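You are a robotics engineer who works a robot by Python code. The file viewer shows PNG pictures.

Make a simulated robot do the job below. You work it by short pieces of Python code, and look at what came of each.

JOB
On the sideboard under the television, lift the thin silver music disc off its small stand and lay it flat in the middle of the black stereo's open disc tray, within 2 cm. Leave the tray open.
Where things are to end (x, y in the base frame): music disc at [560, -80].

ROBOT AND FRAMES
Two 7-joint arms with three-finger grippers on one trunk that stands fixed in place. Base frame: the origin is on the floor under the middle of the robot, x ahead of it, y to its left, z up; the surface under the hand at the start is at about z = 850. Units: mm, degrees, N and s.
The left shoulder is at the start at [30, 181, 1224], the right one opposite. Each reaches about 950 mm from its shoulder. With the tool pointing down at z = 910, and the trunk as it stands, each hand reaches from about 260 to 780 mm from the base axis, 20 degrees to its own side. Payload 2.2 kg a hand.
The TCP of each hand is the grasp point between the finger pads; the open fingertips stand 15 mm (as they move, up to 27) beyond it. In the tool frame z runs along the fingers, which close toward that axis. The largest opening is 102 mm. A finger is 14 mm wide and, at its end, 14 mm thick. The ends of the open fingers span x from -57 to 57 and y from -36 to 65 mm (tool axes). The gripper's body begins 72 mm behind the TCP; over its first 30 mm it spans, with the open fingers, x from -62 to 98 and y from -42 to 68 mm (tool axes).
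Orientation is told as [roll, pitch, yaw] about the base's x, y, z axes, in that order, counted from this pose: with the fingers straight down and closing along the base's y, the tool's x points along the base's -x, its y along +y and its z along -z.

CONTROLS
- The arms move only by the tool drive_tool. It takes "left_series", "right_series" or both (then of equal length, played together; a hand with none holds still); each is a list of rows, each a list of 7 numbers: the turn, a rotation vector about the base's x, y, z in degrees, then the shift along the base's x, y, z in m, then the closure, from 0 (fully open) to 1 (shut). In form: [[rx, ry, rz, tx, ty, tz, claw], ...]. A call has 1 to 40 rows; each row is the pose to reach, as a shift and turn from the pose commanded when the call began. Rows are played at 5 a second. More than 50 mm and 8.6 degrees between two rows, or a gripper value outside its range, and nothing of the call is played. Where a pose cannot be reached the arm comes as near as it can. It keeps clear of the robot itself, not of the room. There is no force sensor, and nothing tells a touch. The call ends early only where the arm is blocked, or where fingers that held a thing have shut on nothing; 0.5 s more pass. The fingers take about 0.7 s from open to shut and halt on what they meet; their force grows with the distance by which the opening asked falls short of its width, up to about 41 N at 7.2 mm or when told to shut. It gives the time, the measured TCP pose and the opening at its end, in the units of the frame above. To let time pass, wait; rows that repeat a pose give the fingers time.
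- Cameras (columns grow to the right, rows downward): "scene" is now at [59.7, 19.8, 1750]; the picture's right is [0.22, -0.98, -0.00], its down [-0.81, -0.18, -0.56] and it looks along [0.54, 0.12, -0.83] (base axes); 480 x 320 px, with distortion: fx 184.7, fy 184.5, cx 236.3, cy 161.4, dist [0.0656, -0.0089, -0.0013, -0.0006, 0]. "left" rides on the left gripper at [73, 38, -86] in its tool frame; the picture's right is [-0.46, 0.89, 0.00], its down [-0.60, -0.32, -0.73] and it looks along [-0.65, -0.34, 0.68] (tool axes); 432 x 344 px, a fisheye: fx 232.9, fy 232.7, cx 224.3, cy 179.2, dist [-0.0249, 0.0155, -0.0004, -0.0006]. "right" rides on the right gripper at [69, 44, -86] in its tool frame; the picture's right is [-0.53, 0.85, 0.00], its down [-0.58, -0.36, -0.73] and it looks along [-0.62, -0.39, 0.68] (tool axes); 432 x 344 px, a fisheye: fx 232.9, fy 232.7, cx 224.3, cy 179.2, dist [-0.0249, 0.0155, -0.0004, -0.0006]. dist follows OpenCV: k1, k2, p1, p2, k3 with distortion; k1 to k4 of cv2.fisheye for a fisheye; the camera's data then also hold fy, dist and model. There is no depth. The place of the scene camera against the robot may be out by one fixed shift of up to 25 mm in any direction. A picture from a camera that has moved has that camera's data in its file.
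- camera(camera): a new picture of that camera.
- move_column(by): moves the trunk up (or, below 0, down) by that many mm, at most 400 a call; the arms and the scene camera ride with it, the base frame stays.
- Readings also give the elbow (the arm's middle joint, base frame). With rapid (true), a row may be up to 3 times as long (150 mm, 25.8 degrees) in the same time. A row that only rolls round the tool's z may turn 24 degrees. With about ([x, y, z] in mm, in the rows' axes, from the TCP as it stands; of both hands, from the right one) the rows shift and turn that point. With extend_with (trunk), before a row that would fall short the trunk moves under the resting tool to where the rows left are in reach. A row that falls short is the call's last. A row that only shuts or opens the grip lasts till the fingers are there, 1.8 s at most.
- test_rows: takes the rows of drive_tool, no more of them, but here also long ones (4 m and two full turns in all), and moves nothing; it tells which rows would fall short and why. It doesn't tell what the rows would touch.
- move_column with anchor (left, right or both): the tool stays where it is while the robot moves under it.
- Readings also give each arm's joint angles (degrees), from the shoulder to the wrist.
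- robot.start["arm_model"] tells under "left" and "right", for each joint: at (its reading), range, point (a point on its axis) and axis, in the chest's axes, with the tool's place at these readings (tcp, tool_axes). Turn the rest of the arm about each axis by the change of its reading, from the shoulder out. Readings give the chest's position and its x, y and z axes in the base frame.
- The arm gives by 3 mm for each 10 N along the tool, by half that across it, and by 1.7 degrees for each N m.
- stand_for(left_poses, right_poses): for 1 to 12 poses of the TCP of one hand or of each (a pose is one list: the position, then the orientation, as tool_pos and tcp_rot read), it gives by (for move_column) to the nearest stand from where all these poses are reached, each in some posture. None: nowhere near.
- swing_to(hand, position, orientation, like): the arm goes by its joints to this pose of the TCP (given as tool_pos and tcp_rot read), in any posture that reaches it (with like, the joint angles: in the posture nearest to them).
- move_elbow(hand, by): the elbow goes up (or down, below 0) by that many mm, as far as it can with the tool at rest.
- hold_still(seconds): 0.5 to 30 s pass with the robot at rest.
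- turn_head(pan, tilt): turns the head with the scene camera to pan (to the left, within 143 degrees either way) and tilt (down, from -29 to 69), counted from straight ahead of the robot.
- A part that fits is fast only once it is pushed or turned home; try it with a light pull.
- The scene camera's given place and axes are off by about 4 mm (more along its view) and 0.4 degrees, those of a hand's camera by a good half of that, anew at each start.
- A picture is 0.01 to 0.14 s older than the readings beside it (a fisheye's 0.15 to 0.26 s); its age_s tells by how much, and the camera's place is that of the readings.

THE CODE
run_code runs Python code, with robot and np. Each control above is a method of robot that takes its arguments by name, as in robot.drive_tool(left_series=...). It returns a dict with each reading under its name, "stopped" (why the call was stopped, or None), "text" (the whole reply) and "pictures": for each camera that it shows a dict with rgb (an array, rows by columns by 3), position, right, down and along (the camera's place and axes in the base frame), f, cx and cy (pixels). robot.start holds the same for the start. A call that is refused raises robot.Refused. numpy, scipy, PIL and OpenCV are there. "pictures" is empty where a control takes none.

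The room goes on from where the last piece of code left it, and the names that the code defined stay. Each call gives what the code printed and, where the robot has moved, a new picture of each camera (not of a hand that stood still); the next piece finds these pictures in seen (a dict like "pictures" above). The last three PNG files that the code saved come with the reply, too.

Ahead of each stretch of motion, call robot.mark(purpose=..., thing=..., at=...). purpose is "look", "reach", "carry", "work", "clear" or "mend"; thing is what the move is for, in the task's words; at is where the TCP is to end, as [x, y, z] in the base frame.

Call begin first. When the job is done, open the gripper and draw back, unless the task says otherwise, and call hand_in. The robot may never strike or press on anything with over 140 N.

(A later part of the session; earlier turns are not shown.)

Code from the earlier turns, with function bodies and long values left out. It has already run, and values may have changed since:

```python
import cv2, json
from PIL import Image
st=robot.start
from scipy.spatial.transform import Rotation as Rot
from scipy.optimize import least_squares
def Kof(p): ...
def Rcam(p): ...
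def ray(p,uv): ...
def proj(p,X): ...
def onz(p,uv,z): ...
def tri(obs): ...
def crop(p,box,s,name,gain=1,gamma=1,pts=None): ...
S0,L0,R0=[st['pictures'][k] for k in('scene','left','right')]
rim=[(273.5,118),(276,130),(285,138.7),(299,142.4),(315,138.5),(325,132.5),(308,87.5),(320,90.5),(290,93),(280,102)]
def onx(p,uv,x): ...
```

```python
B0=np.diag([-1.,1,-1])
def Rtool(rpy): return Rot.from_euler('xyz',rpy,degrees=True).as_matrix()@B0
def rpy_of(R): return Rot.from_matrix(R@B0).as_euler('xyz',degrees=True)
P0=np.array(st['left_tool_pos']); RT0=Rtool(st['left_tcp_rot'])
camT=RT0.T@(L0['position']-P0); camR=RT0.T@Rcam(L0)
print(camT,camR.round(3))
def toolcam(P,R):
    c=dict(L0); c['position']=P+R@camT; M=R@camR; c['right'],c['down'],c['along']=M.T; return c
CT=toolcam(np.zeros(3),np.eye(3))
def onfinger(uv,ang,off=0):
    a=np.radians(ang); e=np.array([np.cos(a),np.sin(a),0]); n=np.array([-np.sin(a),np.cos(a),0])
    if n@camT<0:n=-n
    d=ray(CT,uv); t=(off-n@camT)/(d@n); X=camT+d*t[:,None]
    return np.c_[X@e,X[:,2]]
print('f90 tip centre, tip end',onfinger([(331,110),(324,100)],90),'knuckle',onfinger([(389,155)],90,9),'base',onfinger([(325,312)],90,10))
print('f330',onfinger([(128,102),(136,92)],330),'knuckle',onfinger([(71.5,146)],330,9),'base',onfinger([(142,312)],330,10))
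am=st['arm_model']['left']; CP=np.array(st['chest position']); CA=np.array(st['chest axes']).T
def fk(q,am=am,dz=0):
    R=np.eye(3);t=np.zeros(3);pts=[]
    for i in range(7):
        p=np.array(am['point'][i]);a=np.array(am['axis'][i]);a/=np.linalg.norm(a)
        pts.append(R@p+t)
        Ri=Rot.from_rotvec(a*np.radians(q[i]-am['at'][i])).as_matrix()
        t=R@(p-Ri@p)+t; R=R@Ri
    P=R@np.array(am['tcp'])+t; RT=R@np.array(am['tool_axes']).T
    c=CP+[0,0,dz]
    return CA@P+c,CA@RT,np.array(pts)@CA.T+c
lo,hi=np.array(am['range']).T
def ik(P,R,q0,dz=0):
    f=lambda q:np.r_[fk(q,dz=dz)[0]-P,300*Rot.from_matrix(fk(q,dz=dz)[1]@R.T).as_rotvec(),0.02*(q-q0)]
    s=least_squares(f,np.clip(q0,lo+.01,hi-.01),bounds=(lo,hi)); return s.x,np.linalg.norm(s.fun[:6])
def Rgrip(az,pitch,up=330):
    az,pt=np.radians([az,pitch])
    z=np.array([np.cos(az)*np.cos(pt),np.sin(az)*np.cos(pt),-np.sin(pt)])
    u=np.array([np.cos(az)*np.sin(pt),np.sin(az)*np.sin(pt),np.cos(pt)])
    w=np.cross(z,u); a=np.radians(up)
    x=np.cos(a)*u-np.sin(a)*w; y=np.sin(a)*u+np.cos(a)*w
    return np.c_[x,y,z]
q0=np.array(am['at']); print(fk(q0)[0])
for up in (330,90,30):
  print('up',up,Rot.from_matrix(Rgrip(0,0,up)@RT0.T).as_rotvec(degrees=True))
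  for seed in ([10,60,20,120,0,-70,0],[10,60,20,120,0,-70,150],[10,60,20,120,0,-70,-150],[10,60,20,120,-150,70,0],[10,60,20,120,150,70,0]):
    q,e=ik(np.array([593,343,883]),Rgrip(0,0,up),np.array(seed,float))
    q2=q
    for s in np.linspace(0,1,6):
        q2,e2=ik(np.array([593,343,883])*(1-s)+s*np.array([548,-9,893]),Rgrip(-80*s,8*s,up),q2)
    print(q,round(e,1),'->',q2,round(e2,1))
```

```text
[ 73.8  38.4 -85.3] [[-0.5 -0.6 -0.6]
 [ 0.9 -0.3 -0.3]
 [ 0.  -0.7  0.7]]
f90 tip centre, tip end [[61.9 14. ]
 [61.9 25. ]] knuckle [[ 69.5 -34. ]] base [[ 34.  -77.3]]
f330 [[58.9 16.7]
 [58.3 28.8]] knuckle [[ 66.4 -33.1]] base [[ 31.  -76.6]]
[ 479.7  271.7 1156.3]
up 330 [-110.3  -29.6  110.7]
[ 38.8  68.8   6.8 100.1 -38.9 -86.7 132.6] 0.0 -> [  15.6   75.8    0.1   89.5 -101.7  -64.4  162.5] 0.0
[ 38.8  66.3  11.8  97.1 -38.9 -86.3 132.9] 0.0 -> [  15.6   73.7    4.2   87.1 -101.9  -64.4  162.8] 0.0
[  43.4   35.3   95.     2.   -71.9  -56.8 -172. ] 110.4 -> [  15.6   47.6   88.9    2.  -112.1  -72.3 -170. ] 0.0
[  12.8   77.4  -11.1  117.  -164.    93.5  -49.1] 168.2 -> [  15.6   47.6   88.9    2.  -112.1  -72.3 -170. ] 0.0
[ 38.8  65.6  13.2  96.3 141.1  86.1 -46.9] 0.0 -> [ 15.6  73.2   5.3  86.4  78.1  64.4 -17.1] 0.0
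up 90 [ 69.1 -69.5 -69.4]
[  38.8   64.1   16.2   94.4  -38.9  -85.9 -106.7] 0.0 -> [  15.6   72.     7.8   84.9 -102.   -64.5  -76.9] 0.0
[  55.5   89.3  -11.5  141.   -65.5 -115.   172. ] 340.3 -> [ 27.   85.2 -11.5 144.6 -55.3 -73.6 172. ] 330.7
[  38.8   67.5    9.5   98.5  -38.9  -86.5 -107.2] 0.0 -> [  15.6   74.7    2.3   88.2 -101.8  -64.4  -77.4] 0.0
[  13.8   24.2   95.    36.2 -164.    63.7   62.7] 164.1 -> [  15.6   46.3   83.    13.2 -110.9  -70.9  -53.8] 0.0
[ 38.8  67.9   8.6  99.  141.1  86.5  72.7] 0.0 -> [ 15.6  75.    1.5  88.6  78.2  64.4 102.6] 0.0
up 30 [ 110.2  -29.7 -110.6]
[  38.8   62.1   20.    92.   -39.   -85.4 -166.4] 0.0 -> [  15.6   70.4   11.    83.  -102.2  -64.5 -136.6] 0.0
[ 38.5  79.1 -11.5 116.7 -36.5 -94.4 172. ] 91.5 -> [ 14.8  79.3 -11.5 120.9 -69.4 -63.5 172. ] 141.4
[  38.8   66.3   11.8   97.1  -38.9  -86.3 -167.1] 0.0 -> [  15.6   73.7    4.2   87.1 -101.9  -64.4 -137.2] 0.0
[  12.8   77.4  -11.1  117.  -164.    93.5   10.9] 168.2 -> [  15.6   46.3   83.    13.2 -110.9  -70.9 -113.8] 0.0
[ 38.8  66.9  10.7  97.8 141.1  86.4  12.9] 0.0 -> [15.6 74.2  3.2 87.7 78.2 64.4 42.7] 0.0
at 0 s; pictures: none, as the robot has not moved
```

```python
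Ppre=np.array([520,343,900.]); Rpre=Rgrip(0,0)
qp,e=ik(Ppre,Rpre,np.array([40,55,10,110,-39,-86,133.])); print(qp,e,rpy_of(Rpre))
for s in np.linspace(0,1,11):
    P,R,pts=fk(q0+(qp-q0)*s); print(round(s,1),P,R[:,2].round(2),'cam',P+R@camT,'wrist',pts[5],'elb',pts[3])
def rows_from(Pc,Rc,poses):
    return [list(map(float,np.r_[Rot.from_matrix(R@Rc.T).as_rotvec(degrees=True),(np.array(P)-Pc)/1000,c])) for P,R,c in poses]
def sm(s): return s*s*(3-2*s)
N=30; poses=[]
off=P0-fk(q0)[0]
for i in range(1,N+1):
    s=sm(i/N); P,R,_=fk(q0+(qp-q0)*s); poses.append((P+off*(1-s),R,0.68*s))
rows=rows_from(P0,RT0,poses)
print(robot.test_rows(left_series=rows)['text'])
more=[(np.array([593,343,883]),Rgrip(0,0),0.68),(np.array([590,343,930]),Rgrip(0,0),0.68),(np.array([520,250,950]),Rgrip(-40,3),0.68),(np.array([535,80,950]),Rgrip(-75,8),0.68),(np.array([548,-9,930]),Rgrip(-80,8),0.68),(np.array([548,-9,893]),Rgrip(-80,8),0.68),(np.array([540,30,930]),Rgrip(-80,8),0.68)]
print(robot.test_rows(left_series=rows_from(P0,RT0,poses+more))['text'])
print(robot.stand_for(left_poses=[list(map(float,np.r_[P,rpy_of(R)])) for P,R,c in more])['text'])
```

```text
[ 45.2  61.8  13.7 108.3 -45.3 -92.6 127.3] 0.0016712586651038382 [-90.  60.  90.]
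0.0 [ 479.7  271.7 1156.3] [ 0. -0. -1.] cam [ 405.7  310.  1241.5] wrist [ 479.2  271.7 1384.8] elb [ 172.4  308.2 1544.5]
0.1 [ 520.1  282.6 1104.1] [ 0.1 -0.  -1. ] cam [ 428.6  306.2 1176.7] wrist [ 487.7  287.9 1330.2] elb [ 201.6  316.8 1525.8]
0.2 [ 553.   292.4 1055.9] [ 0.3 -0.1 -1. ] cam [ 449.4  300.3 1114.2] wrist [ 489.1  304.4 1274.9] elb [ 227.8  328.1 1503.2]
0.3 [ 577.9  300.3 1012.6] [ 0.4 -0.1 -0.9] cam [ 467.7  292.2 1057.3] wrist [ 483.4  320.  1219.7] elb [ 250.4  341.7 1477. ]
0.4 [594.6 306.1 975.4] [ 0.5 -0.1 -0.8] cam [ 482.7  282.2 1008.7] wrist [ 471.   334.  1165.5] elb [ 269.   357.1 1447.7]
0.5 [603.  310.4 944.9] [ 0.7 -0.1 -0.7] cam [493.4 271.4 970.8] wrist [ 452.3  345.5 1113. ] elb [ 283.1  373.8 1415.5]
0.6 [603.2 313.9 921.9] [ 0.8 -0.2 -0.6] cam [498.6 261.6 944.9] wrist [ 427.9  353.7 1063. ] elb [ 292.4  390.9 1381.1]
0.7 [595.1 317.9 906.6] [ 0.9 -0.2 -0.5] cam [497.  255.1 931.4] wrist [ 398.7  357.9 1016.1] elb [ 296.8  408.  1344.8]
0.8 [578.8 323.5 898.5] [ 0.9 -0.1 -0.3] cam [486.8 254.1 928.8] wrist [365.5 357.8 973. ] elb [ 296.2  424.3 1307.2]
0.9 [553.9 331.8 896.8] [ 1.  -0.1 -0.2] cam [466.5 260.  934.5] wrist [329.4 352.9 934.1] elb [ 290.8  439.2 1268.8]
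1.0 [520. 343. 900.] [ 1.  0. -0.] cam [434.7 272.9 944.7] wrist [291.5 343.  900. ] elb [ 280.8  452.  1230.1]
every row is in reach
every row is in reach
by: 0.0
at 0 s; pictures: scene
```

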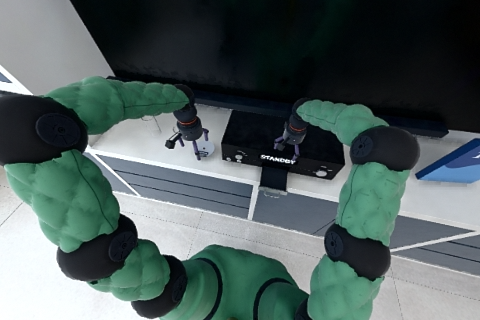

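```python
def trap(N,a=0.2):
    t=(np.arange(N)+.5)/N; v=np.minimum(1,np.minimum(t,1-t)/a); s=np.cumsum(v); return s/s[-1]
N=27; poses=[]
sc=q0[5]/(q0[5]-qp[5])
c5=np.polyfit([0,sc,1],[q0[4],-3,qp[4]],2)
for s in trap(N):
    ql=q0+(qp-q0)*s; ql[4]=np.polyval(c5,s)
    Pt=P0+(Ppre-P0)*s
    f=lambda a:np.r_[fk(np.r_[a,ql[4:]])[0]+off*(1-s)-Pt,0.02*(a-ql[:4])]
    a=least_squares(f,ql[:4]).x; q=np.r_[a,ql[4:]]
    P,R,pts=fk(q); R=Rot.from_matrix(R).as_matrix()
    poses.append((Pt,R,0.66*s)); print(q,Pt,(R[:,2]*100).round(),'cam',Pt+R@camT,'wr',pts[5])
poses[-1]=(Ppre,Rpre,0.66)
def steps(Pc,Rc,poses):
    L=[(Pc,Rc,0)]+list(poses)
    return max(np.linalg.norm(np.array(b[0])-a[0]) for a,b in zip(L,L[1:])),max(np.degrees(Rot.from_matrix(b[1]@a[1].T).magnitude()) for a,b in zip(L,L[1:]))
print(steps(P0,RT0,poses))
rows=rows_from(P0,RT0,poses)
print(robot.test_rows(left_series=rows)['text'])
```

```text
[  4.1  13.    7.1 104.2 -23.7  56.1  10.2] [ 483.4  273.3 1153. ] [   1.   -1. -100.] cam [ 408.2  311.1 1237.4] wr [ 477.9  273.9 1383.7]
[  5.1  12.6   7.  105.  -22.4  54.2  11.7] [ 483.8  274.2 1149.7] [   3.   -3. -100.] cam [ 405.3  310.  1231.9] wr [ 474.1  280.1 1380.2]
[  6.6  12.2   6.9 106.3 -20.4  51.   14.2] [ 484.6  275.7 1144.3] [   6.   -7. -100.] cam [ 400.9  307.5 1222.9] wr [ 467.6  289.6 1374. ]
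[  8.5  11.5   6.9 108.1 -17.7  46.5  17.7] [ 485.7  277.8 1136.7] [ 11. -11. -99.] cam [ 395.8  303.  1210.7] wr [ 458.2  301.  1364.7]
[ 10.8  10.9   6.9 110.6 -14.6  40.8  22.3] [ 487.1  280.5 1126.9] [ 17. -14. -98.] cam [ 391.1  295.9 1195.8] wr [ 446.1  312.3 1351.8]
[ 13.1  10.5   7.1 113.4 -11.3  33.9  27.7] [ 488.8  283.7 1115.2] [ 24. -17. -96.] cam [ 388.3  286.3 1179. ] wr [ 431.8  321.7 1335.6]
[ 15.1  10.3   7.3 116.2  -8.6  27.   33.1] [ 490.5  287.  1103.4] [ 30. -18. -94.] cam [ 388.1  276.3 1163.4] wr [ 418.2  327.  1318.9]
[ 16.6  10.4   7.6 118.8  -6.4  20.1  38.6] [ 492.2  290.2 1091.7] [ 37. -17. -91.] cam [ 390.2  266.7 1148.6] wr [ 405.7  329.1 1302.1]
[ 17.9  10.8   8.  121.2  -4.7  13.1  44. ] [ 493.9  293.4 1079.9] [ 42. -16. -89.] cam [ 394.1  258.  1134.4] wr [ 394.4  328.8 1285.2]
[ 18.9  11.6   8.5 123.3  -3.6   6.2  49.5] [ 495.6  296.7 1068.2] [ 48. -14. -87.] cam [ 399.2  250.4 1120.7] wr [ 384.3  326.7 1268.1]
[ 19.9  12.7   9.  125.1  -3.   -0.7  54.9] [ 497.3  299.9 1056.4] [ 52. -11. -84.] cam [ 405.1  244.1 1107.2] wr [ 375.2  323.6 1250.7]
[ 20.7  14.2   9.5 126.6  -2.9  -7.6  60.3] [ 499.   303.1 1044.7] [ 57.  -8. -82.] cam [ 411.4  239.3 1094. ] wr [ 367.   320.1 1233. ]
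[ 21.6  15.9  10.1 127.8  -3.3 -14.5  65.8] [ 500.7  306.4 1032.9] [ 61.  -5. -79.] cam [ 417.8  235.7 1081.1] wr [ 359.4  316.6 1214.7]
[ 22.6  18.   10.8 128.7  -4.3 -21.4  71.2] [ 502.5  309.6 1021.2] [ 65.  -2. -76.] cam [ 423.9  233.5 1068.3] wr [ 352.2  313.7 1195.8]
[ 23.8  20.4  11.5 129.2  -5.8 -28.3  76.6] [ 504.2  312.9 1009.4] [ 69.   0. -72.] cam [ 429.6  232.4 1055.9] wr [ 345.2  311.6 1176. ]
[ 25.2  23.   12.2 129.4  -7.8 -35.2  82.1] [505.9 316.1 997.7] [ 73.   2. -69.] cam [ 434.6  232.5 1043.9] wr [ 338.2  310.6 1155.2]
[ 26.9  26.   12.9 129.2 -10.4 -42.1  87.5] [507.6 319.3 985.9] [ 77.   4. -64.] cam [ 439.   233.6 1032.3] wr [ 331.2  310.8 1133.2]
[ 28.9  29.4  13.6 128.5 -13.5 -49.   92.9] [509.3 322.6 974.2] [ 81.   4. -59.] cam [ 442.5  235.8 1021.2] wr [ 324.1  312.3 1109.8]
[ 31.2  33.1  14.2 127.4 -17.1 -55.9  98.4] [511.  325.8 962.4] [ 85.   5. -53.] cam [ 445.   239.  1010.5] wr [ 317.   315.  1084.7]
[ 33.7  37.2  14.8 125.7 -21.3 -62.8 103.8] [512.7 329.  950.7] [ 88.   4. -46.] cam [ 446.4  243.2 1000.1] wr [ 309.9  318.7 1057.4]
[ 36.3  41.8  15.1 123.3 -26.  -69.8 109.3] [514.4 332.3 938.9] [ 92.   4. -39.] cam [446.4 248.4 989.5] wr [ 303.2  323.3 1027.4]
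[ 39.1  46.9  15.3 120.1 -31.2 -76.7 114.7] [516.1 335.5 927.2] [ 96.   3. -29.] cam [444.9 254.7 978.3] wr [297.2 328.5 994.1]
[ 41.4  51.7  15.1 116.7 -35.9 -82.4 119.2] [517.5 338.2 917.4] [ 98.   2. -20.] cam [442.4 260.7 967.8] wr [293.4 333.2 963.2]
[ 43.1  55.9  14.7 113.4 -39.9 -86.9 122.7] [518.6 340.3 909.8] [ 99.   1. -12.] cam [439.5 265.8 958.6] wr [291.6 337.2 936.9]
[ 44.3  59.1  14.2 110.7 -42.8 -90.1 125.3] [519.4 341.8 904.4] [100.   1.  -5.] cam [436.9 269.7 951.2] wr [291.2 340.3 916.9]
[ 45.   61.1  13.8 108.9 -44.6 -92.  126.8] [519.8 342.7 901.1] [100.   0.  -1.] cam [435.2 272.1 946.4] wr [291.3 342.3 904.3]
[ 45.2  61.8  13.7 108.3 -45.3 -92.6 127.3] [520. 343. 900.] [100.   0.  -0.] cam [434.7 272.9 944.7] wr [291.5 343.  900. ]
(np.float64(12.303597005701702), np.float64(10.882611139465382))
every row is in reach
at 0 s; pictures: scene
```

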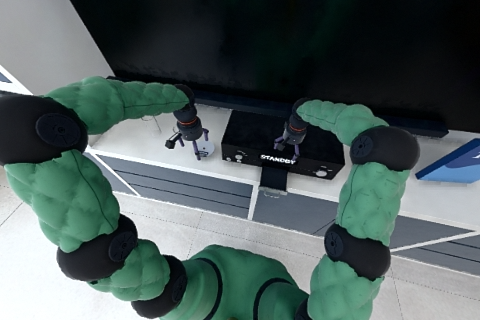

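```python
from scipy.spatial.transform import Slerp
def resample(Pc,Rc,c0,poses,N,a=0.2,wmm=8.6/50):
    L=[(np.array(Pc,float),Rc,c0)]+list(poses)
    d=[max(1e-6,np.hypot(wmm*np.linalg.norm(np.array(b[0])-a_[0]),np.degrees(Rot.from_matrix(b[1]@a_[1].T).magnitude()))) for a_,b in zip(L,L[1:])]
    u=np.r_[0,np.cumsum(d)]; u/=u[-1]
    sl=Slerp(u,Rot.from_matrix([l[1] for l in L])); PP=np.array([l[0] for l in L]); cc=[l[2] for l in L]
    return [(np.array([np.interp(s,u,PP[:,k]) for k in range(3)]),sl(min(s,1)).as_matrix(),float(np.interp(s,u,cc))) for s in trap(N,a)]
ps=resample(P0,RT0,0,poses,29)
print(steps(P0,RT0,ps))
rows=rows_from(P0,RT0,ps)
t=robot.test_rows(left_series=rows)['text']; print(t)
if 'every row' in t and steps(P0,RT0,ps)[1]<8.55:
    robot.mark(purpose='reach',thing='music disc',at=[593,343,885])
    r=robot.drive_tool(left_series=rows); print(r['text'])
    Pc,Rc,cc=ps[-1]
```

```text
(np.float64(15.519183338615296), np.float64(7.779379162549574))
every row is in reach
time: 7.1
left_tool_pos: [518.0, 342.9, 902.1]
left_tcp_rot: [-89.8, 60.2, 90.2]
left_finger_gap: 32.6
left_joint angles: [45.3, 48.6, 36.5, 95.4, -45.3, -90.5, 129.8]
left_elbow: [261.4, 437.3, 1238.8]
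right_tool_pos: [629.6, -108.6, 1061.6]
right_tcp_rot: [-0.1, 0.1, 0.1]
right_finger_gap: 99.8
right_joint angles: [-8.6, 51.4, -6.4, 82.7, -23.7, 57.7, 22.3]
right_elbow: [330.4, -216.1, 1446.4]
left joints allow a turn about the tool's z of: [310.0, -40.0]
trunk travel left (down, up): [-308.0, 232.0]
chest position: [4.5, 0.4, 1222.7]
chest axes: [[1.0, 0.0, -0.0034], [0.0, 1.0, -0.0011], [0.0034, 0.0011, 1.0]]
head pan, tilt: [12.6, 56.1]
at 7 s; pictures: scene, left
```

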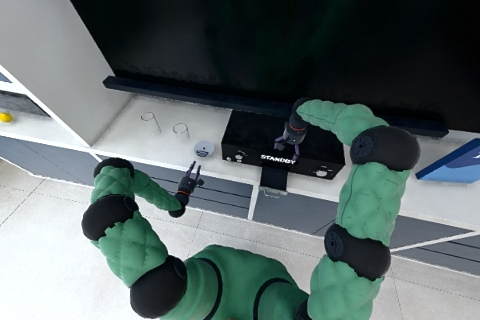

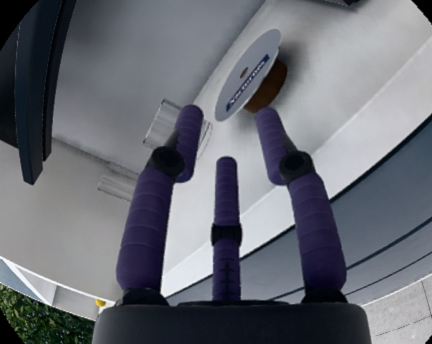

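```python
L1=seen['left']; S1=seen['scene']; r1=r
print({k:v for k,v in L1.items() if k!='rgb'})
crop(L1,(200,20,300,130),10,'a.png')
crop(L1,(130,90,340,260),6,'b.png',gamma=0.6)
rr=robot.camera(camera='left'); print(rr['text'])
```

```text
{'position': array([432.2, 274.8, 946.6]), 'right': array([ 0. , -0.5, -0.8]), 'down': array([-0.7,  0.6, -0.4]), 'along': array([ 0.7,  0.6, -0.4]), 'f': 232.9, 'cx': 224.3, 'cy': 179.2, 'fy': 232.7, 'dist': array([-0.,  0., -0., -0.]), 'model': 'fisheye', 'age_s': 0.163}
taken
at 7 s; pictures: a.png, b.png
```

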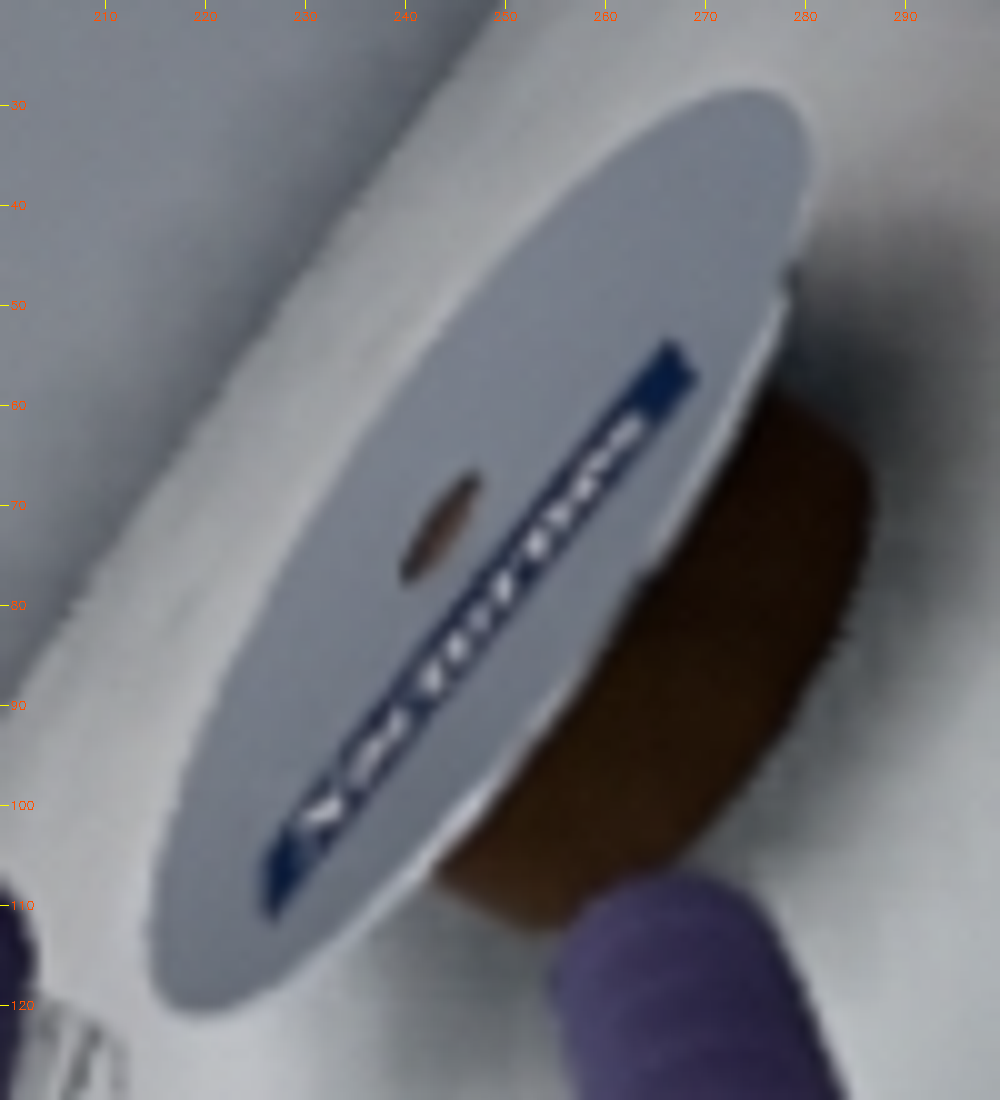

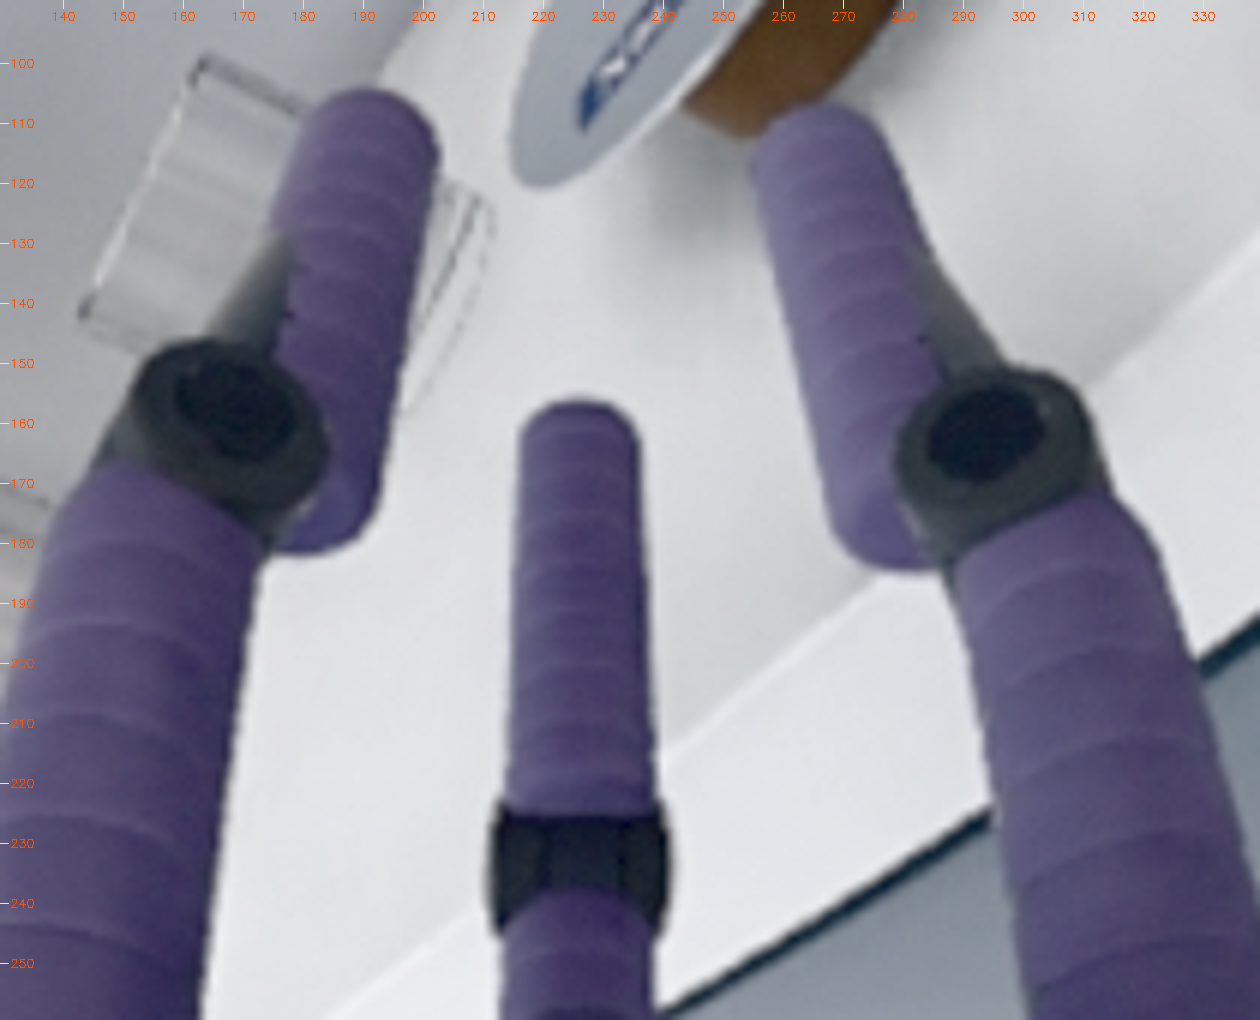

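```python
def px(box,s,pts): return [((x/s)-.5+box[0],(y/s)-.5+box[1]) for x,y in pts]
rim1=px((200,20),10,[(745,87),(700,97),(600,165),(500,262),(400,378),(300,530),(220,680),(170,815),(148,930),(160,995),(205,1022),(280,992),(360,925),(440,845),(560,690),(640,567),(720,440),(775,315),(805,200),(808,150),(790,103)])
rim0=px((260,70),11,[(152,540),(165,625),(210,705),(290,768),(440,803),(600,765),(700,712),(185,420),(250,322),(350,255),(540,197),(640,215),(720,260)])
print(tri([(L0,(305,116.5)),(L1,(243.5,72.2))]))
print('label corners',tri([(L0,(284.5,114)),(L1,(266.5,53.3))]),tri([(L0,(282,107)),(L1,(269.3,57.2))]),tri([(L0,(317,94)),(L1,(226.7,111.8))]))
def circres(p,uv,c,rad):
    a=np.linspace(0,2*np.pi,1440); C=proj(p,np.c_[c[0]+rad*np.cos(a),c[1]+rad*np.sin(a),np.full_like(a,c[2])])
    out=[]
    for u in uv:
        i=np.argmin(np.linalg.norm(C-u,axis=1)); i=min(i,len(C)-2); t=C[i+1]-C[i]; t/=np.linalg.norm(t); d=np.array(u)-C[i]; out.append(t[0]*d[1]-t[1]*d[0])
    return np.array(out)
s=least_squares(lambda x:np.r_[circres(L0,rim0,x,x[3]),circres(L1,rim1,x,x[3])],[665,343,885,60]);print(s.x,s.fun)
s=least_squares(lambda x:circres(L1,rim1,x,60),[665,343,885]);print(s.x,s.fun)
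s=least_squares(lambda x:circres(L0,rim0,x,60),[665,343,885]);print(s.x,s.fun)
base=px((200,20),10,[(872,490),(862,570),(835,650),(790,730),(740,800),(690,855),(545,932)])
s=least_squares(lambda x:circres(L1,base,[x[0],x[1],850],x[2]),[665,343,30]);print('puck',s.x,s.fun)
print('edge',onz(L1,px((130,90),6,[(670,750),(870,582),(1100,385),(1255,232),(350,1000)]),850))
# fingers
f330=px((130,90),6,[(300,140),(272,215),(437,185),(412,320),(385,480)])
f90=px((130,90),6,[(757,210),(790,360),(825,505),(895,160),(915,210)])
f210=px((130,90),6,[(518,470),(511,620),(505,780),(642,470),(649,620),(655,780)])
def adj(p,x):
    c=dict(p); M=Rcam(p); c['position']=p['position']+M@x[:3]; M2=M@Rot.from_rotvec(np.radians(x[3:6])).as_matrix(); c['right'],c['down'],c['along']=M2.T; return c
def fres(c,uv,ang,r,rad=7):
    d=ray(c,uv)[:,:2]; d/=np.linalg.norm(d,axis=1)[:,None]; v=r*np.array([np.cos(np.radians(ang)),np.sin(np.radians(ang))])-c['position'][:2]
    return np.abs(d[:,0]*v[1]-d[:,1]*v[0])-rad
for uv,a in((f330,330),(f90,90),(f210,210)): print(a,fres(CT,uv,a,32.6/2+7))
```

```text
(array([668.6, 341. , 881.5]), [array([-0.9,  0.8]), array([-0.9,  1.9])])
label corners (array([647.3, 306.4, 881.2]), [array([-1. ,  0.7]), array([-1.1,  2. ])]) (array([631.3, 306.5, 881.7]), [array([-1.4,  0.9]), array([-1.6,  2.8])]) (array([632.6, 375.7, 880.6]), [array([-0.9,  1.1]), array([-1. ,  2.4])])
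[669.5 340.2 881.2  60.3] [-1.1 -1.2 -1.  -0.7 -0.4 -0.5  0.4 -1.1 -0.4 -0.5  1.3  1.5  1.4  0.8  0.8  0.3  0.2  0.5  0.3  0.3 -0.1 -0.5 -1.2 -0.7 -0.1 -0.2  0.1 -0.1 -0.3  0.4  0.4
  0.3  0.5  0.8]
[668.2 338.7 881.7] [ 0.   0.3  0.   0.   0.4  0.3  0.3  0.  -0.2 -0.5  0.1  0.3  0.1  0.3 -0.  -0.3  0.3  0.1 -0.2 -0.1 -0.2]
[666.6 342.7 884.7] [ 0.1  0.1  0.2  0.2  0.1 -0.6 -0.  -0.4 -0.1 -0.6  0.5  0.3 -0.1]
puck [668.8 338.9  32.8] [ 0.1 -0.3 -0.  -0.   0.1  0.1 -0. ]
edge [[539.6 400.4 850. ]
 [539.9 359.4 850. ]
 [539.4 321.4 850. ]
 [540.8 297.6 850. ]
 [539.8 503.1 850. ]]
330 [-0.   0.5 -0.1 -0.6 -1. ]
90 [-3.7 -4.1 -4.8  3.7  4. ]
210 [-2.  -1.9 -1.8  1.5  1.5  1.4]
at 7 s; pictures: none, as the robot has not moved
```

```python
crop(L0,(50,80,160,185),9,'a.png',gamma=0.7)
crop(L0,(305,85,415,190),9,'b.png',gamma=0.7)
crop(L0,(190,195,260,300),9,'c.png',gamma=0.6)
```

```text
at 7 s; pictures: a.png, b.png, c.png
```

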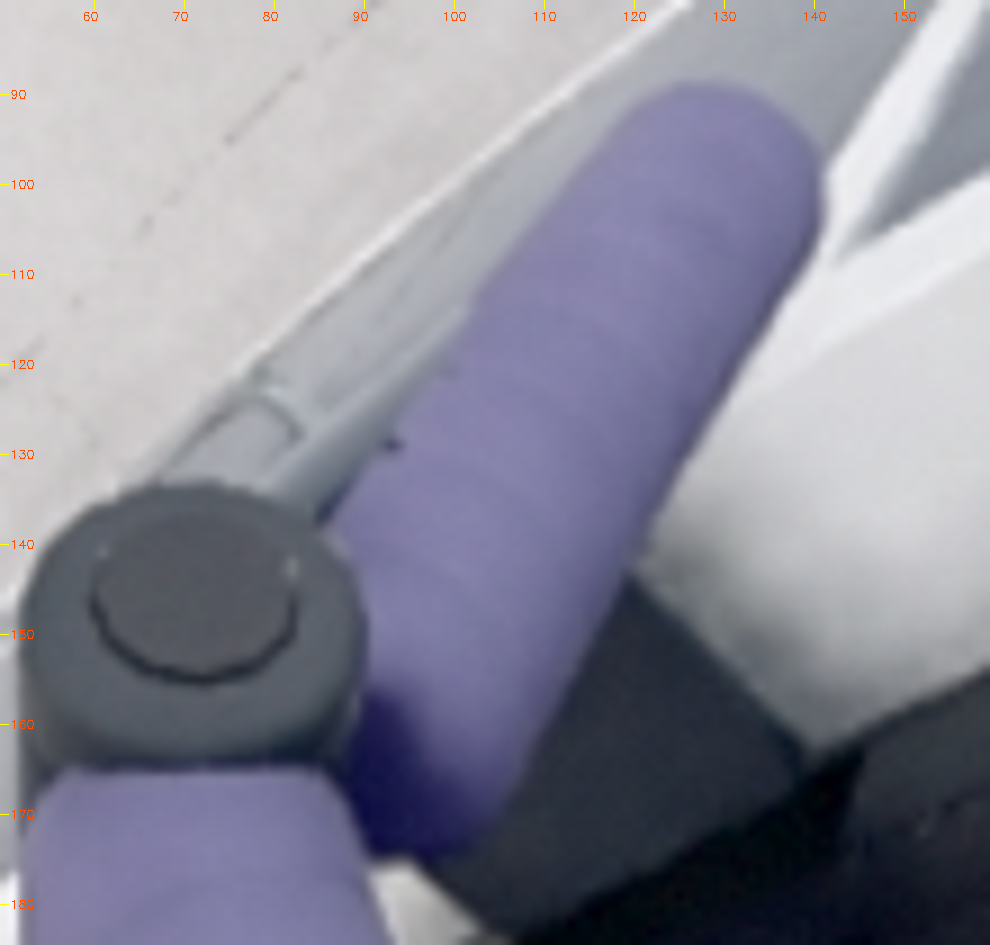

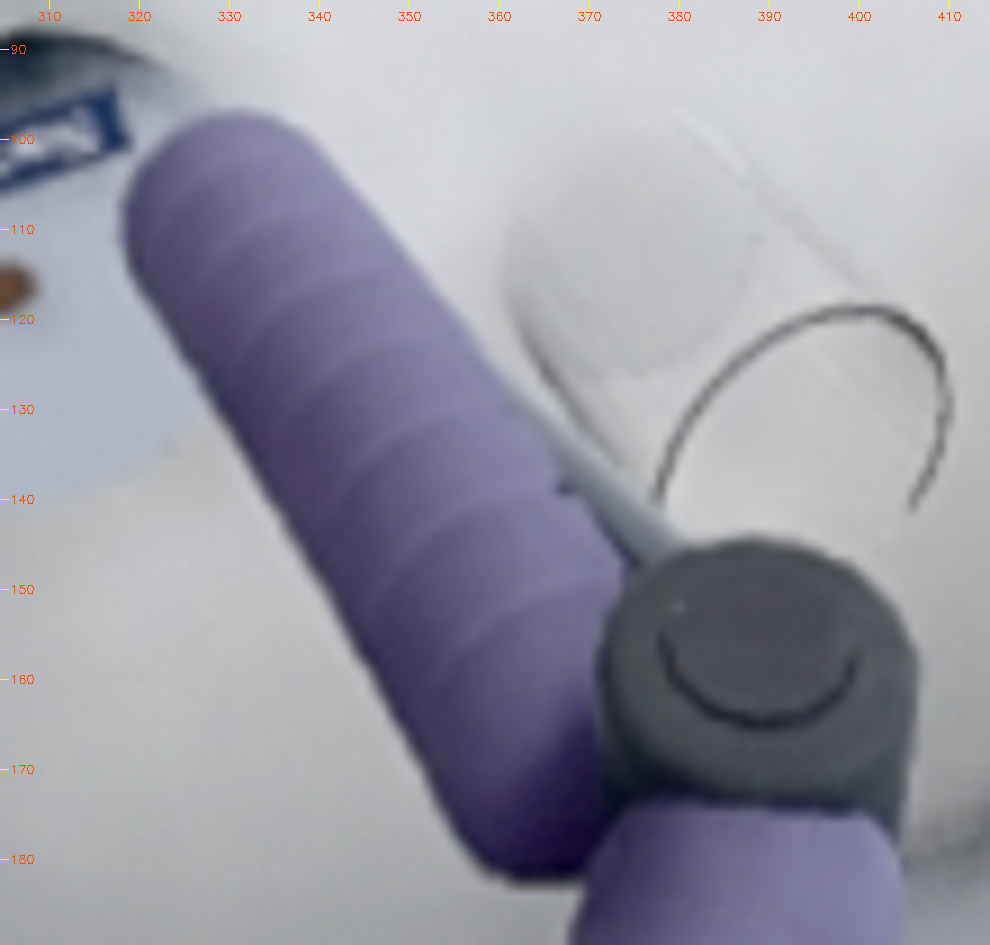

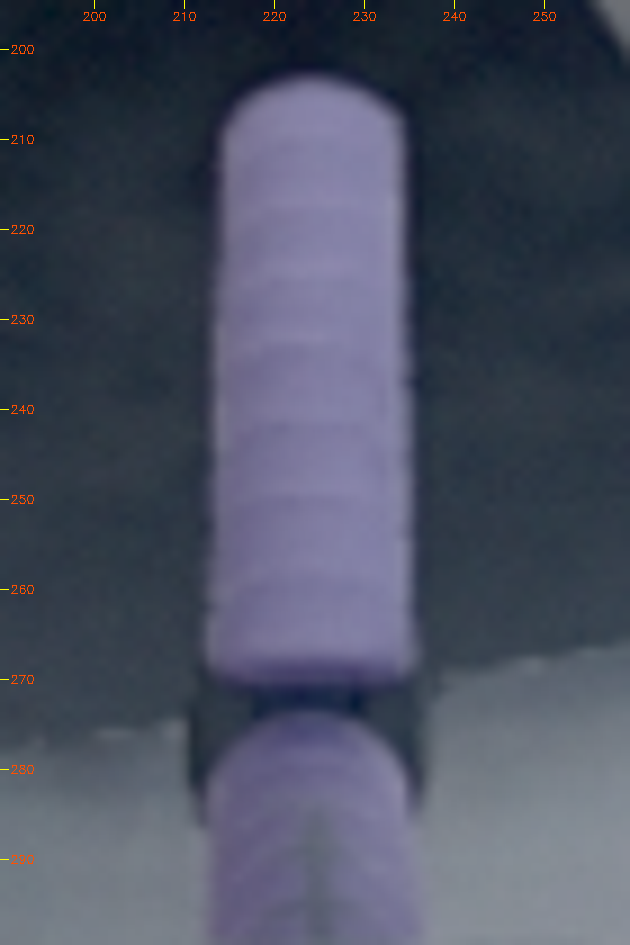

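```python
g330=px((50,80),9,[(610,130),(550,205),(480,292),(805,268),(725,395),(650,520),(560,695),(520,775)])
g90=px((305,85),9,[(140,295),(230,435),(330,610),(440,810),(335,165),(410,265),(470,340)])
g210=px((190,195),9,[(220,150),(214,400),(207,650),(407,150),(413,400),(417,650)])
pairs=[((305,116.5),(243.5,72.2)),((284.5,114),(266.5,53.3)),((282,107),(269.3,57.2)),((317,94),(226.7,111.8))]
def res(x):
    c=adj(CT,x); a0,a1=adj(L0,x),adj(L1,x)
    F=np.r_[fres(c,f330,330,x[9],x[11]),fres(c,f90,90,x[9],x[11]),fres(c,f210,210,x[9],x[11]),fres(c,g330,330,x[10],x[11]),fres(c,g90,90,x[10],x[11]),fres(c,g210,210,x[10],x[11])]
    return np.r_[F/0.3,circres(a0,rim0,x[6:9],60)/1.0,circres(a1,rim1,x[6:9],60)/0.4,x[:3]/2.5,x[3:6]/0.3]
s=least_squares(res,[0,0,0,0,0,0,668,340,882,23.3,57,7],diff_step=None,x_scale=1)
np.set_printoptions(precision=2)
print(s.x); print(s.fun)
xc=s.x.copy(); CTa=adj(CT,xc); print(CTa['position'])
L1a=adj(L1,xc); L0a=adj(L0,xc)
s2=least_squares(lambda x:circres(L1a,base,[xc[6],xc[7],x[0]],x[1]),[850,30]);print('puck',s2.x,s2.fun)
print('edge',onz(L1a,px((130,90),6,[(670,750),(870,582),(1100,385),(1255,232),(350,1000)]),850))
# fingertip z from the middle finger's near surface
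for uv,rr_ in(((224.3,202.7),xc[10]),((226,156),xc[9])):
    d=ray(CTa,[uv])[0]; e=np.array([np.cos(np.radians(210)),np.sin(np.radians(210)),0])
    for k in (7,5,0):
        t=((rr_-k)-e@CTa['position'])/(e@d); print(k,CTa['position']+t*d)
print([tri([(L0a,a),(L1a,b)]) for a,b in pairs])
```

```text
[ -1.91   2.28   2.74   0.38   0.04   0.24 668.68 341.04 881.69  24.74  58.55   6.75]
[-2.08 -0.51  1.08 -0.78 -2.24  0.94 -0.09 -2.08 -0.61 -0.05 -0.56  0.17  0.54 -0.09 -0.53 -1.14 -0.74 -0.66 -0.16  1.5   0.14 -0.98 -1.13 -1.33  1.35  0.01
 -0.58 -1.75 -0.03 -0.53  0.    2.08  1.83  2.05  3.08  2.37  1.49  0.2   0.27  0.34  0.3   0.12 -0.46  0.12 -0.25  0.   -0.59  0.47  0.38  0.04 -0.21  0.45
 -0.05  0.    1.07  0.92  1.08  0.34 -0.28 -1.23 -0.    0.64  0.22  0.69 -0.04 -0.61  0.96  0.5  -0.23 -0.23 -0.6  -0.76  0.91  1.1   1.26  0.15  0.79]
[ 71.5   35.02 -85.15]
puck [850.33  32.69] [ 0.04 -0.28 -0.   -0.01  0.09  0.15  0.01]
edge [[540.83 403.91 850.  ]
 [540.68 362.84 850.  ]
 [539.87 324.81 850.  ]
 [540.96 301.02 850.  ]
 [542.09 507.19 850.  ]]
7 [-44.58 -25.89  15.25]
5 [-46.35 -26.82  16.78]
0 [-50.78 -29.15  20.62]
7 [-15.21  -9.14  26.58]
5 [-17.   -10.05  28.88]
0 [-21.46 -12.32  34.63]
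[(array([667.28, 340.89, 882.46]), [array([-0.2,  0.1]), array([-0.2,  0.3])]), (array([646.35, 306.79, 881.86]), [array([-0.1,  0.1]), array([-0.1,  0.2])]), (array([630.44, 306.88, 882.36]), [array([-0.4,  0.3]), array([-0.5,  0.8])]), (array([631.28, 375.21, 881.88]), [array([-0.3,  0.3]), array([-0.3,  0.7])])]
at 7 s; pictures: none, as the robot has not moved
```

```python
def cur(r): return np.array(r['left_tool_pos']),Rtool(r['left_tcp_rot'])
Pm,Rm=cur(r)
Rg=Rgrip(0,3)
way=[(np.array([535,342,888.]),Rgrip(0,2),0.77),(np.array([550,341.3,881.5]),Rg,0.77),(np.array([566,341,879.6]),Rg,0.77),(np.array([596,341,879.4]),Rg,0.77)]
ps=resample(Pm,Rm,0.72,way,11,a=0.25)
rows=rows_from(Pm,Rm,ps)
print(robot.test_rows(left_series=rows)['text'])
robot.mark(purpose='reach',thing='music disc',at=[596,341,879])
r=robot.drive_tool(left_series=rows); print(r['text'])
L2=robot.camera(camera='left')['pictures']['left']
crop(L2,(140,30,330,230),5,'a.png',gamma=0.7)
```

```text
every row is in reach
time: 9.8
left_tool_pos: [598.6, 340.0, 878.1]
left_tcp_rot: [-83.9, 60.1, 95.2]
left_finger_gap: 21.6
left_joint angles: [37.9, 54.8, 31.6, 85.8, -37.5, -81.2, 134.8]
left_elbow: [297.4, 407.4, 1228.6]
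right_tool_pos: [629.5, -108.6, 1061.7]
right_tcp_rot: [-0.1, 0.1, 0.1]
right_finger_gap: 99.8
right_joint angles: [-8.6, 51.3, -6.4, 82.8, -23.7, 57.7, 22.4]
right_elbow: [330.4, -216.1, 1446.4]
left joints allow a turn about the tool's z of: [310.0, -40.0]
trunk travel left (down, up): [-308.0, 232.0]
chest position: [4.8, 0.3, 1222.7]
chest axes: [[1.0, 0.0, -0.0037], [0.0, 1.0, -0.001], [0.0037, 0.001, 1.0]]
head pan, tilt: [12.6, 56.1]
at 10 s; pictures: scene, left, a.png
```

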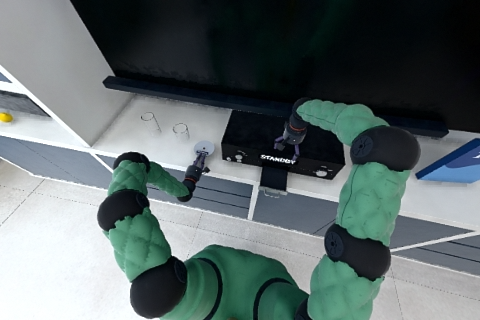

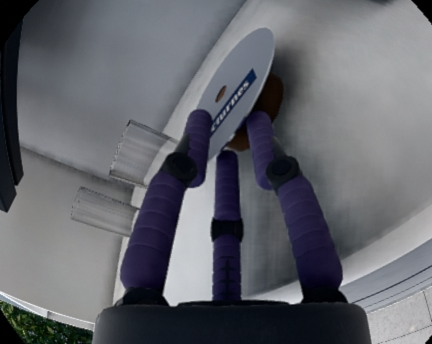

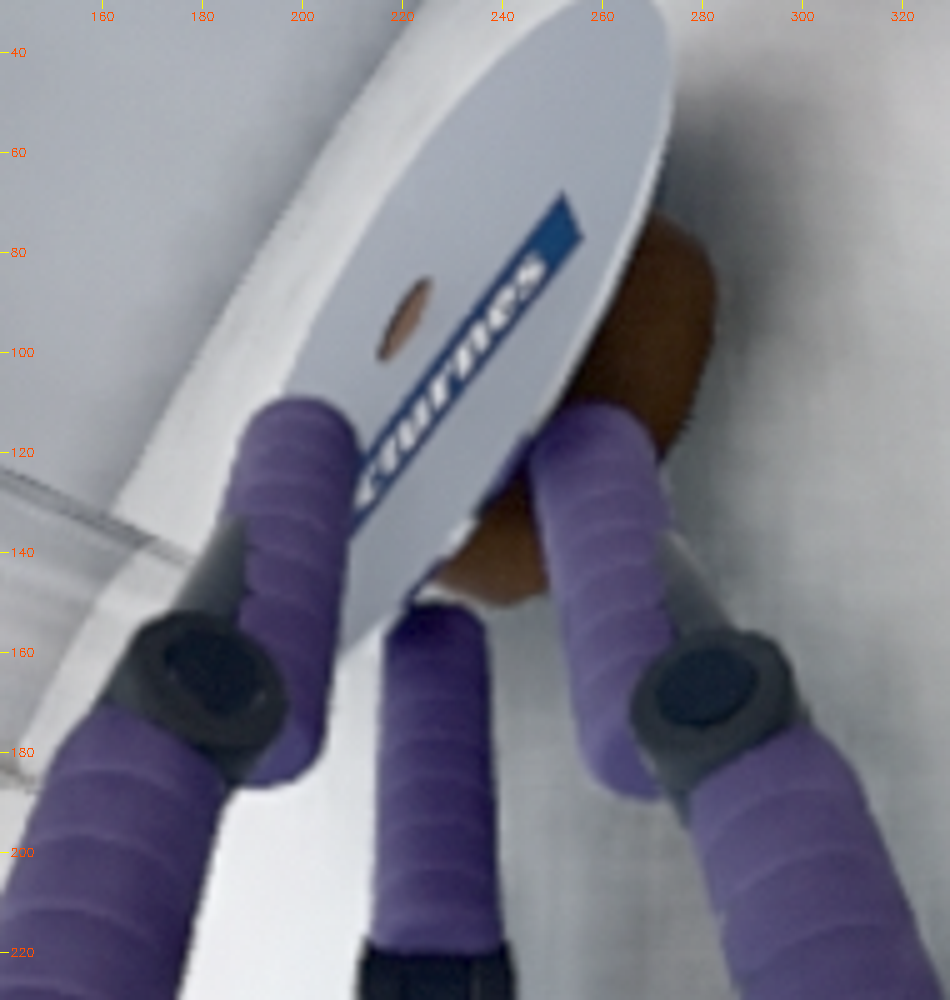

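```python
def advance(rows):
    global Pc,Rc
    Pc=Pc+1000*np.array(rows[-1][3:6]); Rc=Rot.from_rotvec(rows[-1][:3],degrees=True).as_matrix()@Rc
advance(rows); print(Pc,rpy_of(Rc),Rc[:,2],cur(r)[1][:,2])
L2a=adj(L2,xc)
rim2=px((140,30),5,[(500,55),(430,135),(370,225),(315,325),(285,390),(667,30),(673,100),(660,180),(615,300),(560,400),(480,505),(400,603),(345,655)])
s=least_squares(lambda x:circres(L2a,rim2,x,60),[668,341,882]);print(s.x,s.fun)
print(tri([(L0a,(305,116.5)),(L2a,px((140,30),5,[(404,319)])[0])]))
print(onz(L2a,px((140,30),5,[(563,190),(583,237)]),881.7))
```

```text
[598.  341.1 877.3] [-84.25  59.68  94.94] [ 1.   -0.   -0.05] [ 1.   -0.   -0.05]
[669.89 340.41 879.52] [ 0.81  0.71  0.36  0.28  0.36 -1.83 -0.3   1.18  1.94  1.59 -0.54 -0.81 -0.87]
(array([668.43, 341.27, 880.81]), [array([-0.1,  0.1]), array([-0.1,  0.2])])
[[643.94 306.03 881.7 ]
 [629.31 306.08 881.7 ]]
at 10 s; pictures: none, as the robot has not moved
```

```python
def go(poses,**kw):
    global r
    rows=rows_from(Pc,Rc,poses)
    r=robot.drive_tool(left_series=rows,**kw); advance(rows)
    print('stopped',r['stopped'],'| t',r['time'],'pos',r['left_tool_pos'],'rot',r['left_tcp_rot'],'gap',r['left_finger_gap'],'q',r['left_joint angles'],'| cmd',Pc,rpy_of(Rc))
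    print([l for l in r['text'].split('\n') if not l.startswith(('left_','right_','time','chest','head','trunk'))])
robot.mark(purpose='reach',thing='music disc',at=[596,341,884])
Pg=np.array([596.,341.3,884.])
go([((Pc+Pg)/2,Rg,0.77),(Pg,Rg,0.77),(Pg,Rg,1.0),(Pg,Rg,1.0)])
L3=robot.camera(camera='left')['pictures']['left']
crop(L3,(140,15,330,215),5,'a.png',gamma=0.7)
```

```text
stopped None | t 11.4 pos [596.4, 341.4, 884.6] rot [-83.7, 60.1, 95.5] gap 2.5 q [37.8, 53.5, 31.9, 87.0, -37.3, -81.2, 134.7] | cmd [596.  341.3 884. ] [-84.02  59.86  95.18]
["left joints allow a turn about the tool's z of: [310.0, -30.0]"]
at 11 s; pictures: scene, left, a.png
```

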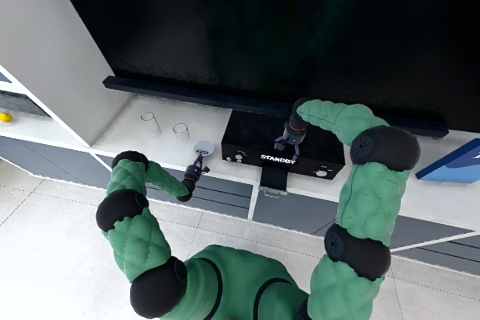

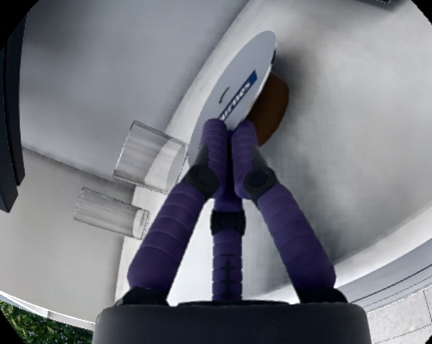

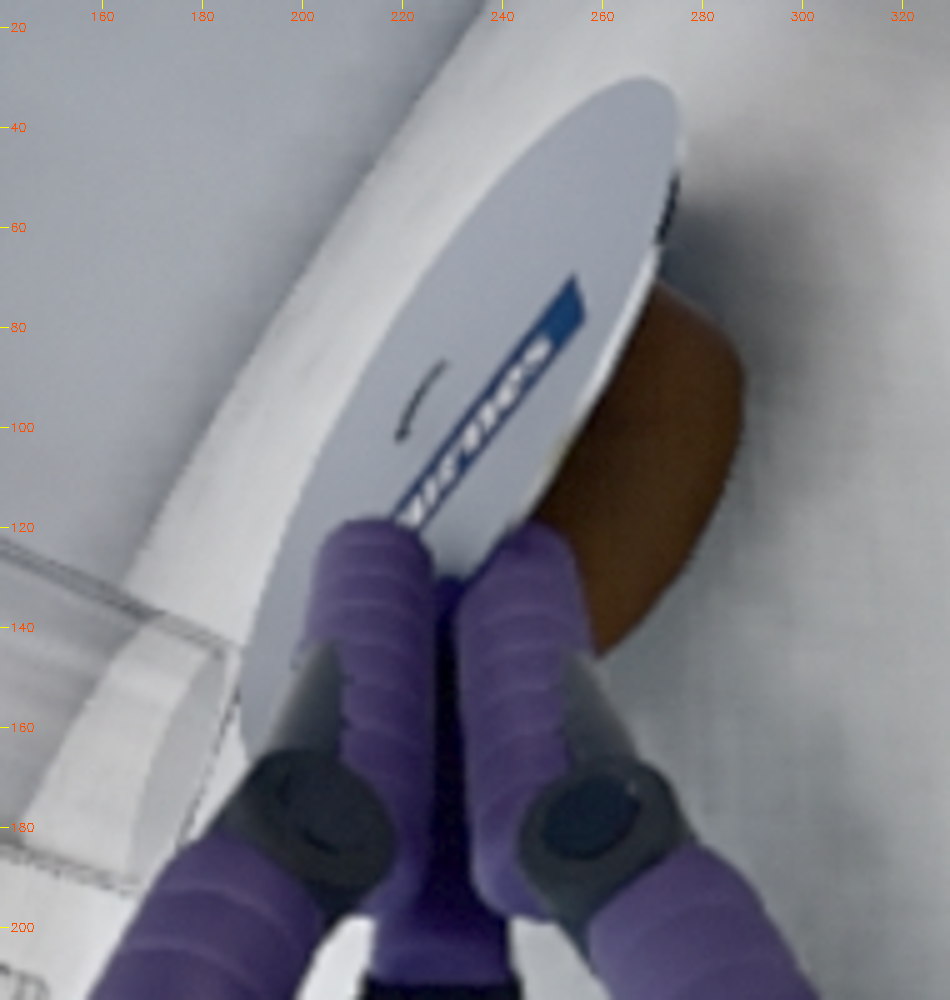

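```python
def circ3(c,tilt,rad=60,n=1440,dz=0):
    a=np.linspace(0,2*np.pi,n); M=Rot.from_rotvec([tilt[0],tilt[1],0],degrees=True).as_matrix()
    return np.c_[rad*np.cos(a),rad*np.sin(a),np.full_like(a,dz)]@M.T+c
def cres(p,uv,X):
    C=proj(p,X); out=[]
    for u in uv:
        i=np.argmin(np.linalg.norm(C-u,axis=1)); i=min(i,len(C)-2); t=C[i+1]-C[i]; t/=np.linalg.norm(t); d=np.array(u)-C[i]; out.append(t[0]*d[1]-t[1]*d[0])
    return np.array(out)
L3a=adj(L3,xc)
far3=px((140,15),5,[(640,76),(600,88),(540,135),(480,200),(420,277),(370,355),(325,435),(285,525),(255,610),(240,690),(245,745),(672,92)])
near3=px((140,15),5,[(655,292),(612,385),(575,445),(530,514)])
hole3=px((140,15),5,[(424,402)])
s=least_squares(lambda x:np.r_[cres(L3a,far3,circ3(x[:3],x[3:5])),cres(L3a,near3,circ3(x[:3],x[3:5],dz=-1.5)),(proj(L3a,x[:3])-hole3).ravel()],[668,341,883,0,3]);print(s.x,s.fun)
Pm,Rm=cur(r); dT=Rm.T@(s.x[:3]-Pm); up330=np.array([np.cos(np.radians(330)),np.sin(np.radians(330)),0]); side=np.cross([0,0,1],up330)
print('in tool',dT,dT@up330,dT@side)
from scipy.interpolate import PchipInterpolator
key=np.array([[*(Pc+Rc@dT),0,3],[666,341,908,0,3],[645,340,922,-4,3],[595,330,930,-22,4],[535,275,932,-48,5.5],[517,170,932,-67,7],[527,50,930,-77,8],[549,-45,924,-80,8],[558,-76,915,-80,8]])
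u=np.r_[0,np.cumsum(np.linalg.norm(np.diff(key[:,:3],axis=0),axis=1))]
dense=PchipInterpolator(u,key)(np.linspace(0,u[-1],120))[1:]
way=[(k[:3]-Rgrip(k[3],k[4])@dT,Rgrip(k[3],k[4]),1.0) for k in dense]
ps=resample(Pc,Rc,1.0,way,30,a=0.22)
q=np.array(r['left_joint angles'])
for P,R,c in ps[::2]+[ps[-1]]:
    q,e=ik(P,R,q); print(P.round(),(P+R@dT).round(),q.round(),round(e,1))
print(steps(Pc,Rc,ps))
print(robot.test_rows(left_series=rows_from(Pc,Rc,ps))['text'])
```

```text
[671.05 340.75 883.29  -0.03   3.05] [ 0.12  0.43  0.03 -0.25 -0.08 -0.09  0.13  0.    0.11 -0.09 -0.21 -0.18  0.54  0.55 -0.21 -0.73  0.21 -0.38]
in tool [ 2.76 -0.78 74.61] 2.7765909030380387 0.7036689910584748
[596. 341. 886.] [671. 341. 885.] [ 38.  54.  32.  86. -37. -81. 135.] 0.0
[593. 342. 905.] [667. 341. 904.] [ 37.  51.  32.  89. -37. -81. 135.] 0.0
[571. 346. 923.] [645. 340. 922.] [ 41.  47.  32.  93. -44. -80. 135.] 0.0
[546. 353. 929.] [618. 336. 928.] [ 46.  45.  30.  94. -59. -77. 139.] 0.0
[524. 359. 933.] [592. 329. 930.] [ 51.  44.  27.  93. -75. -74. 146.] 0.0
[504. 355. 934.] [566. 313. 931.] [ 53.  45.  24.  92. -89. -73. 152.] 0.0
[489. 340. 936.] [542. 288. 932.] [  53.   46.   22.   90. -100.  -74.  158.] 0.0
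[485. 313. 937.] [528. 253. 932.] [  50.   47.   21.   88. -109.  -75.  162.] 0.0
[485. 273. 938.] [519. 207. 932.] [  46.   48.   20.   87. -114.  -74.  164.] 0.0
[491. 223. 939.] [517. 153. 932.] [  41.   49.   21.   87. -116.  -73.  165.] 0.0
[502. 168. 938.] [521.  96. 931.] [  34.   51.   21.   87. -115.  -71.  166.] 0.0
[514. 109. 937.] [529.  36. 930.] [  28.   53.   22.   86. -112.  -69.  166.] 0.0
[529.  54. 934.] [542. -19. 927.] [  21.   56.   22.   83. -108.  -67.  166.] 0.0
[540.  17. 929.] [552. -56. 922.] [  17.   58.   22.   81. -105.  -66.  166.] 0.0
[545.  -1. 923.] [557. -74. 916.] [  15.   60.   22.   80. -103.  -65.  166.] 0.0
[546.  -3. 923.] [558. -76. 915.] [  15.   60.   22.   80. -103.  -65.  166.] 0.0
(np.float64(30.80122806403528), np.float64(5.204603815830994))
every row is in reach
at 11 s; pictures: scene
```

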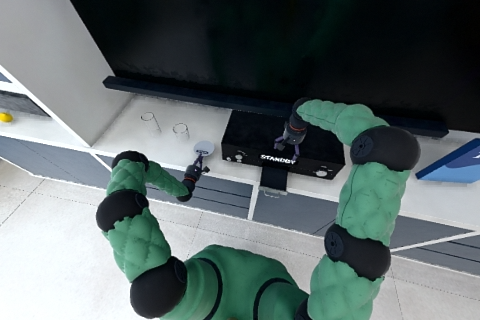

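```python
robot.mark(purpose='carry',thing='music disc',at=[547,-7,894])
go(ps)
L4=robot.camera(camera='left')['pictures']['left']; R4=robot.camera(camera='right')['pictures']['right']
crop(L4,(130,0,400,220),5,'a.png',gamma=0.6)
crop(R4,(100,0,432,150),4,'b.png',gamma=0.6)
```

```text
stopped None | t 17.8 pos [545.4, -4.3, 922.8] rot [-73.9, 59.4, 23.9] gap 1.7 q [14.9, 59.3, 22.6, 81.4, -101.8, -64.5, 164.8] | cmd [545.8   -2.74 922.63] [-74.3   59.05  23.55]
["left joints allow a turn about the tool's z of: [350.0, 0.0]"]
at 18 s; pictures: scene, left, a.png, b.png
```

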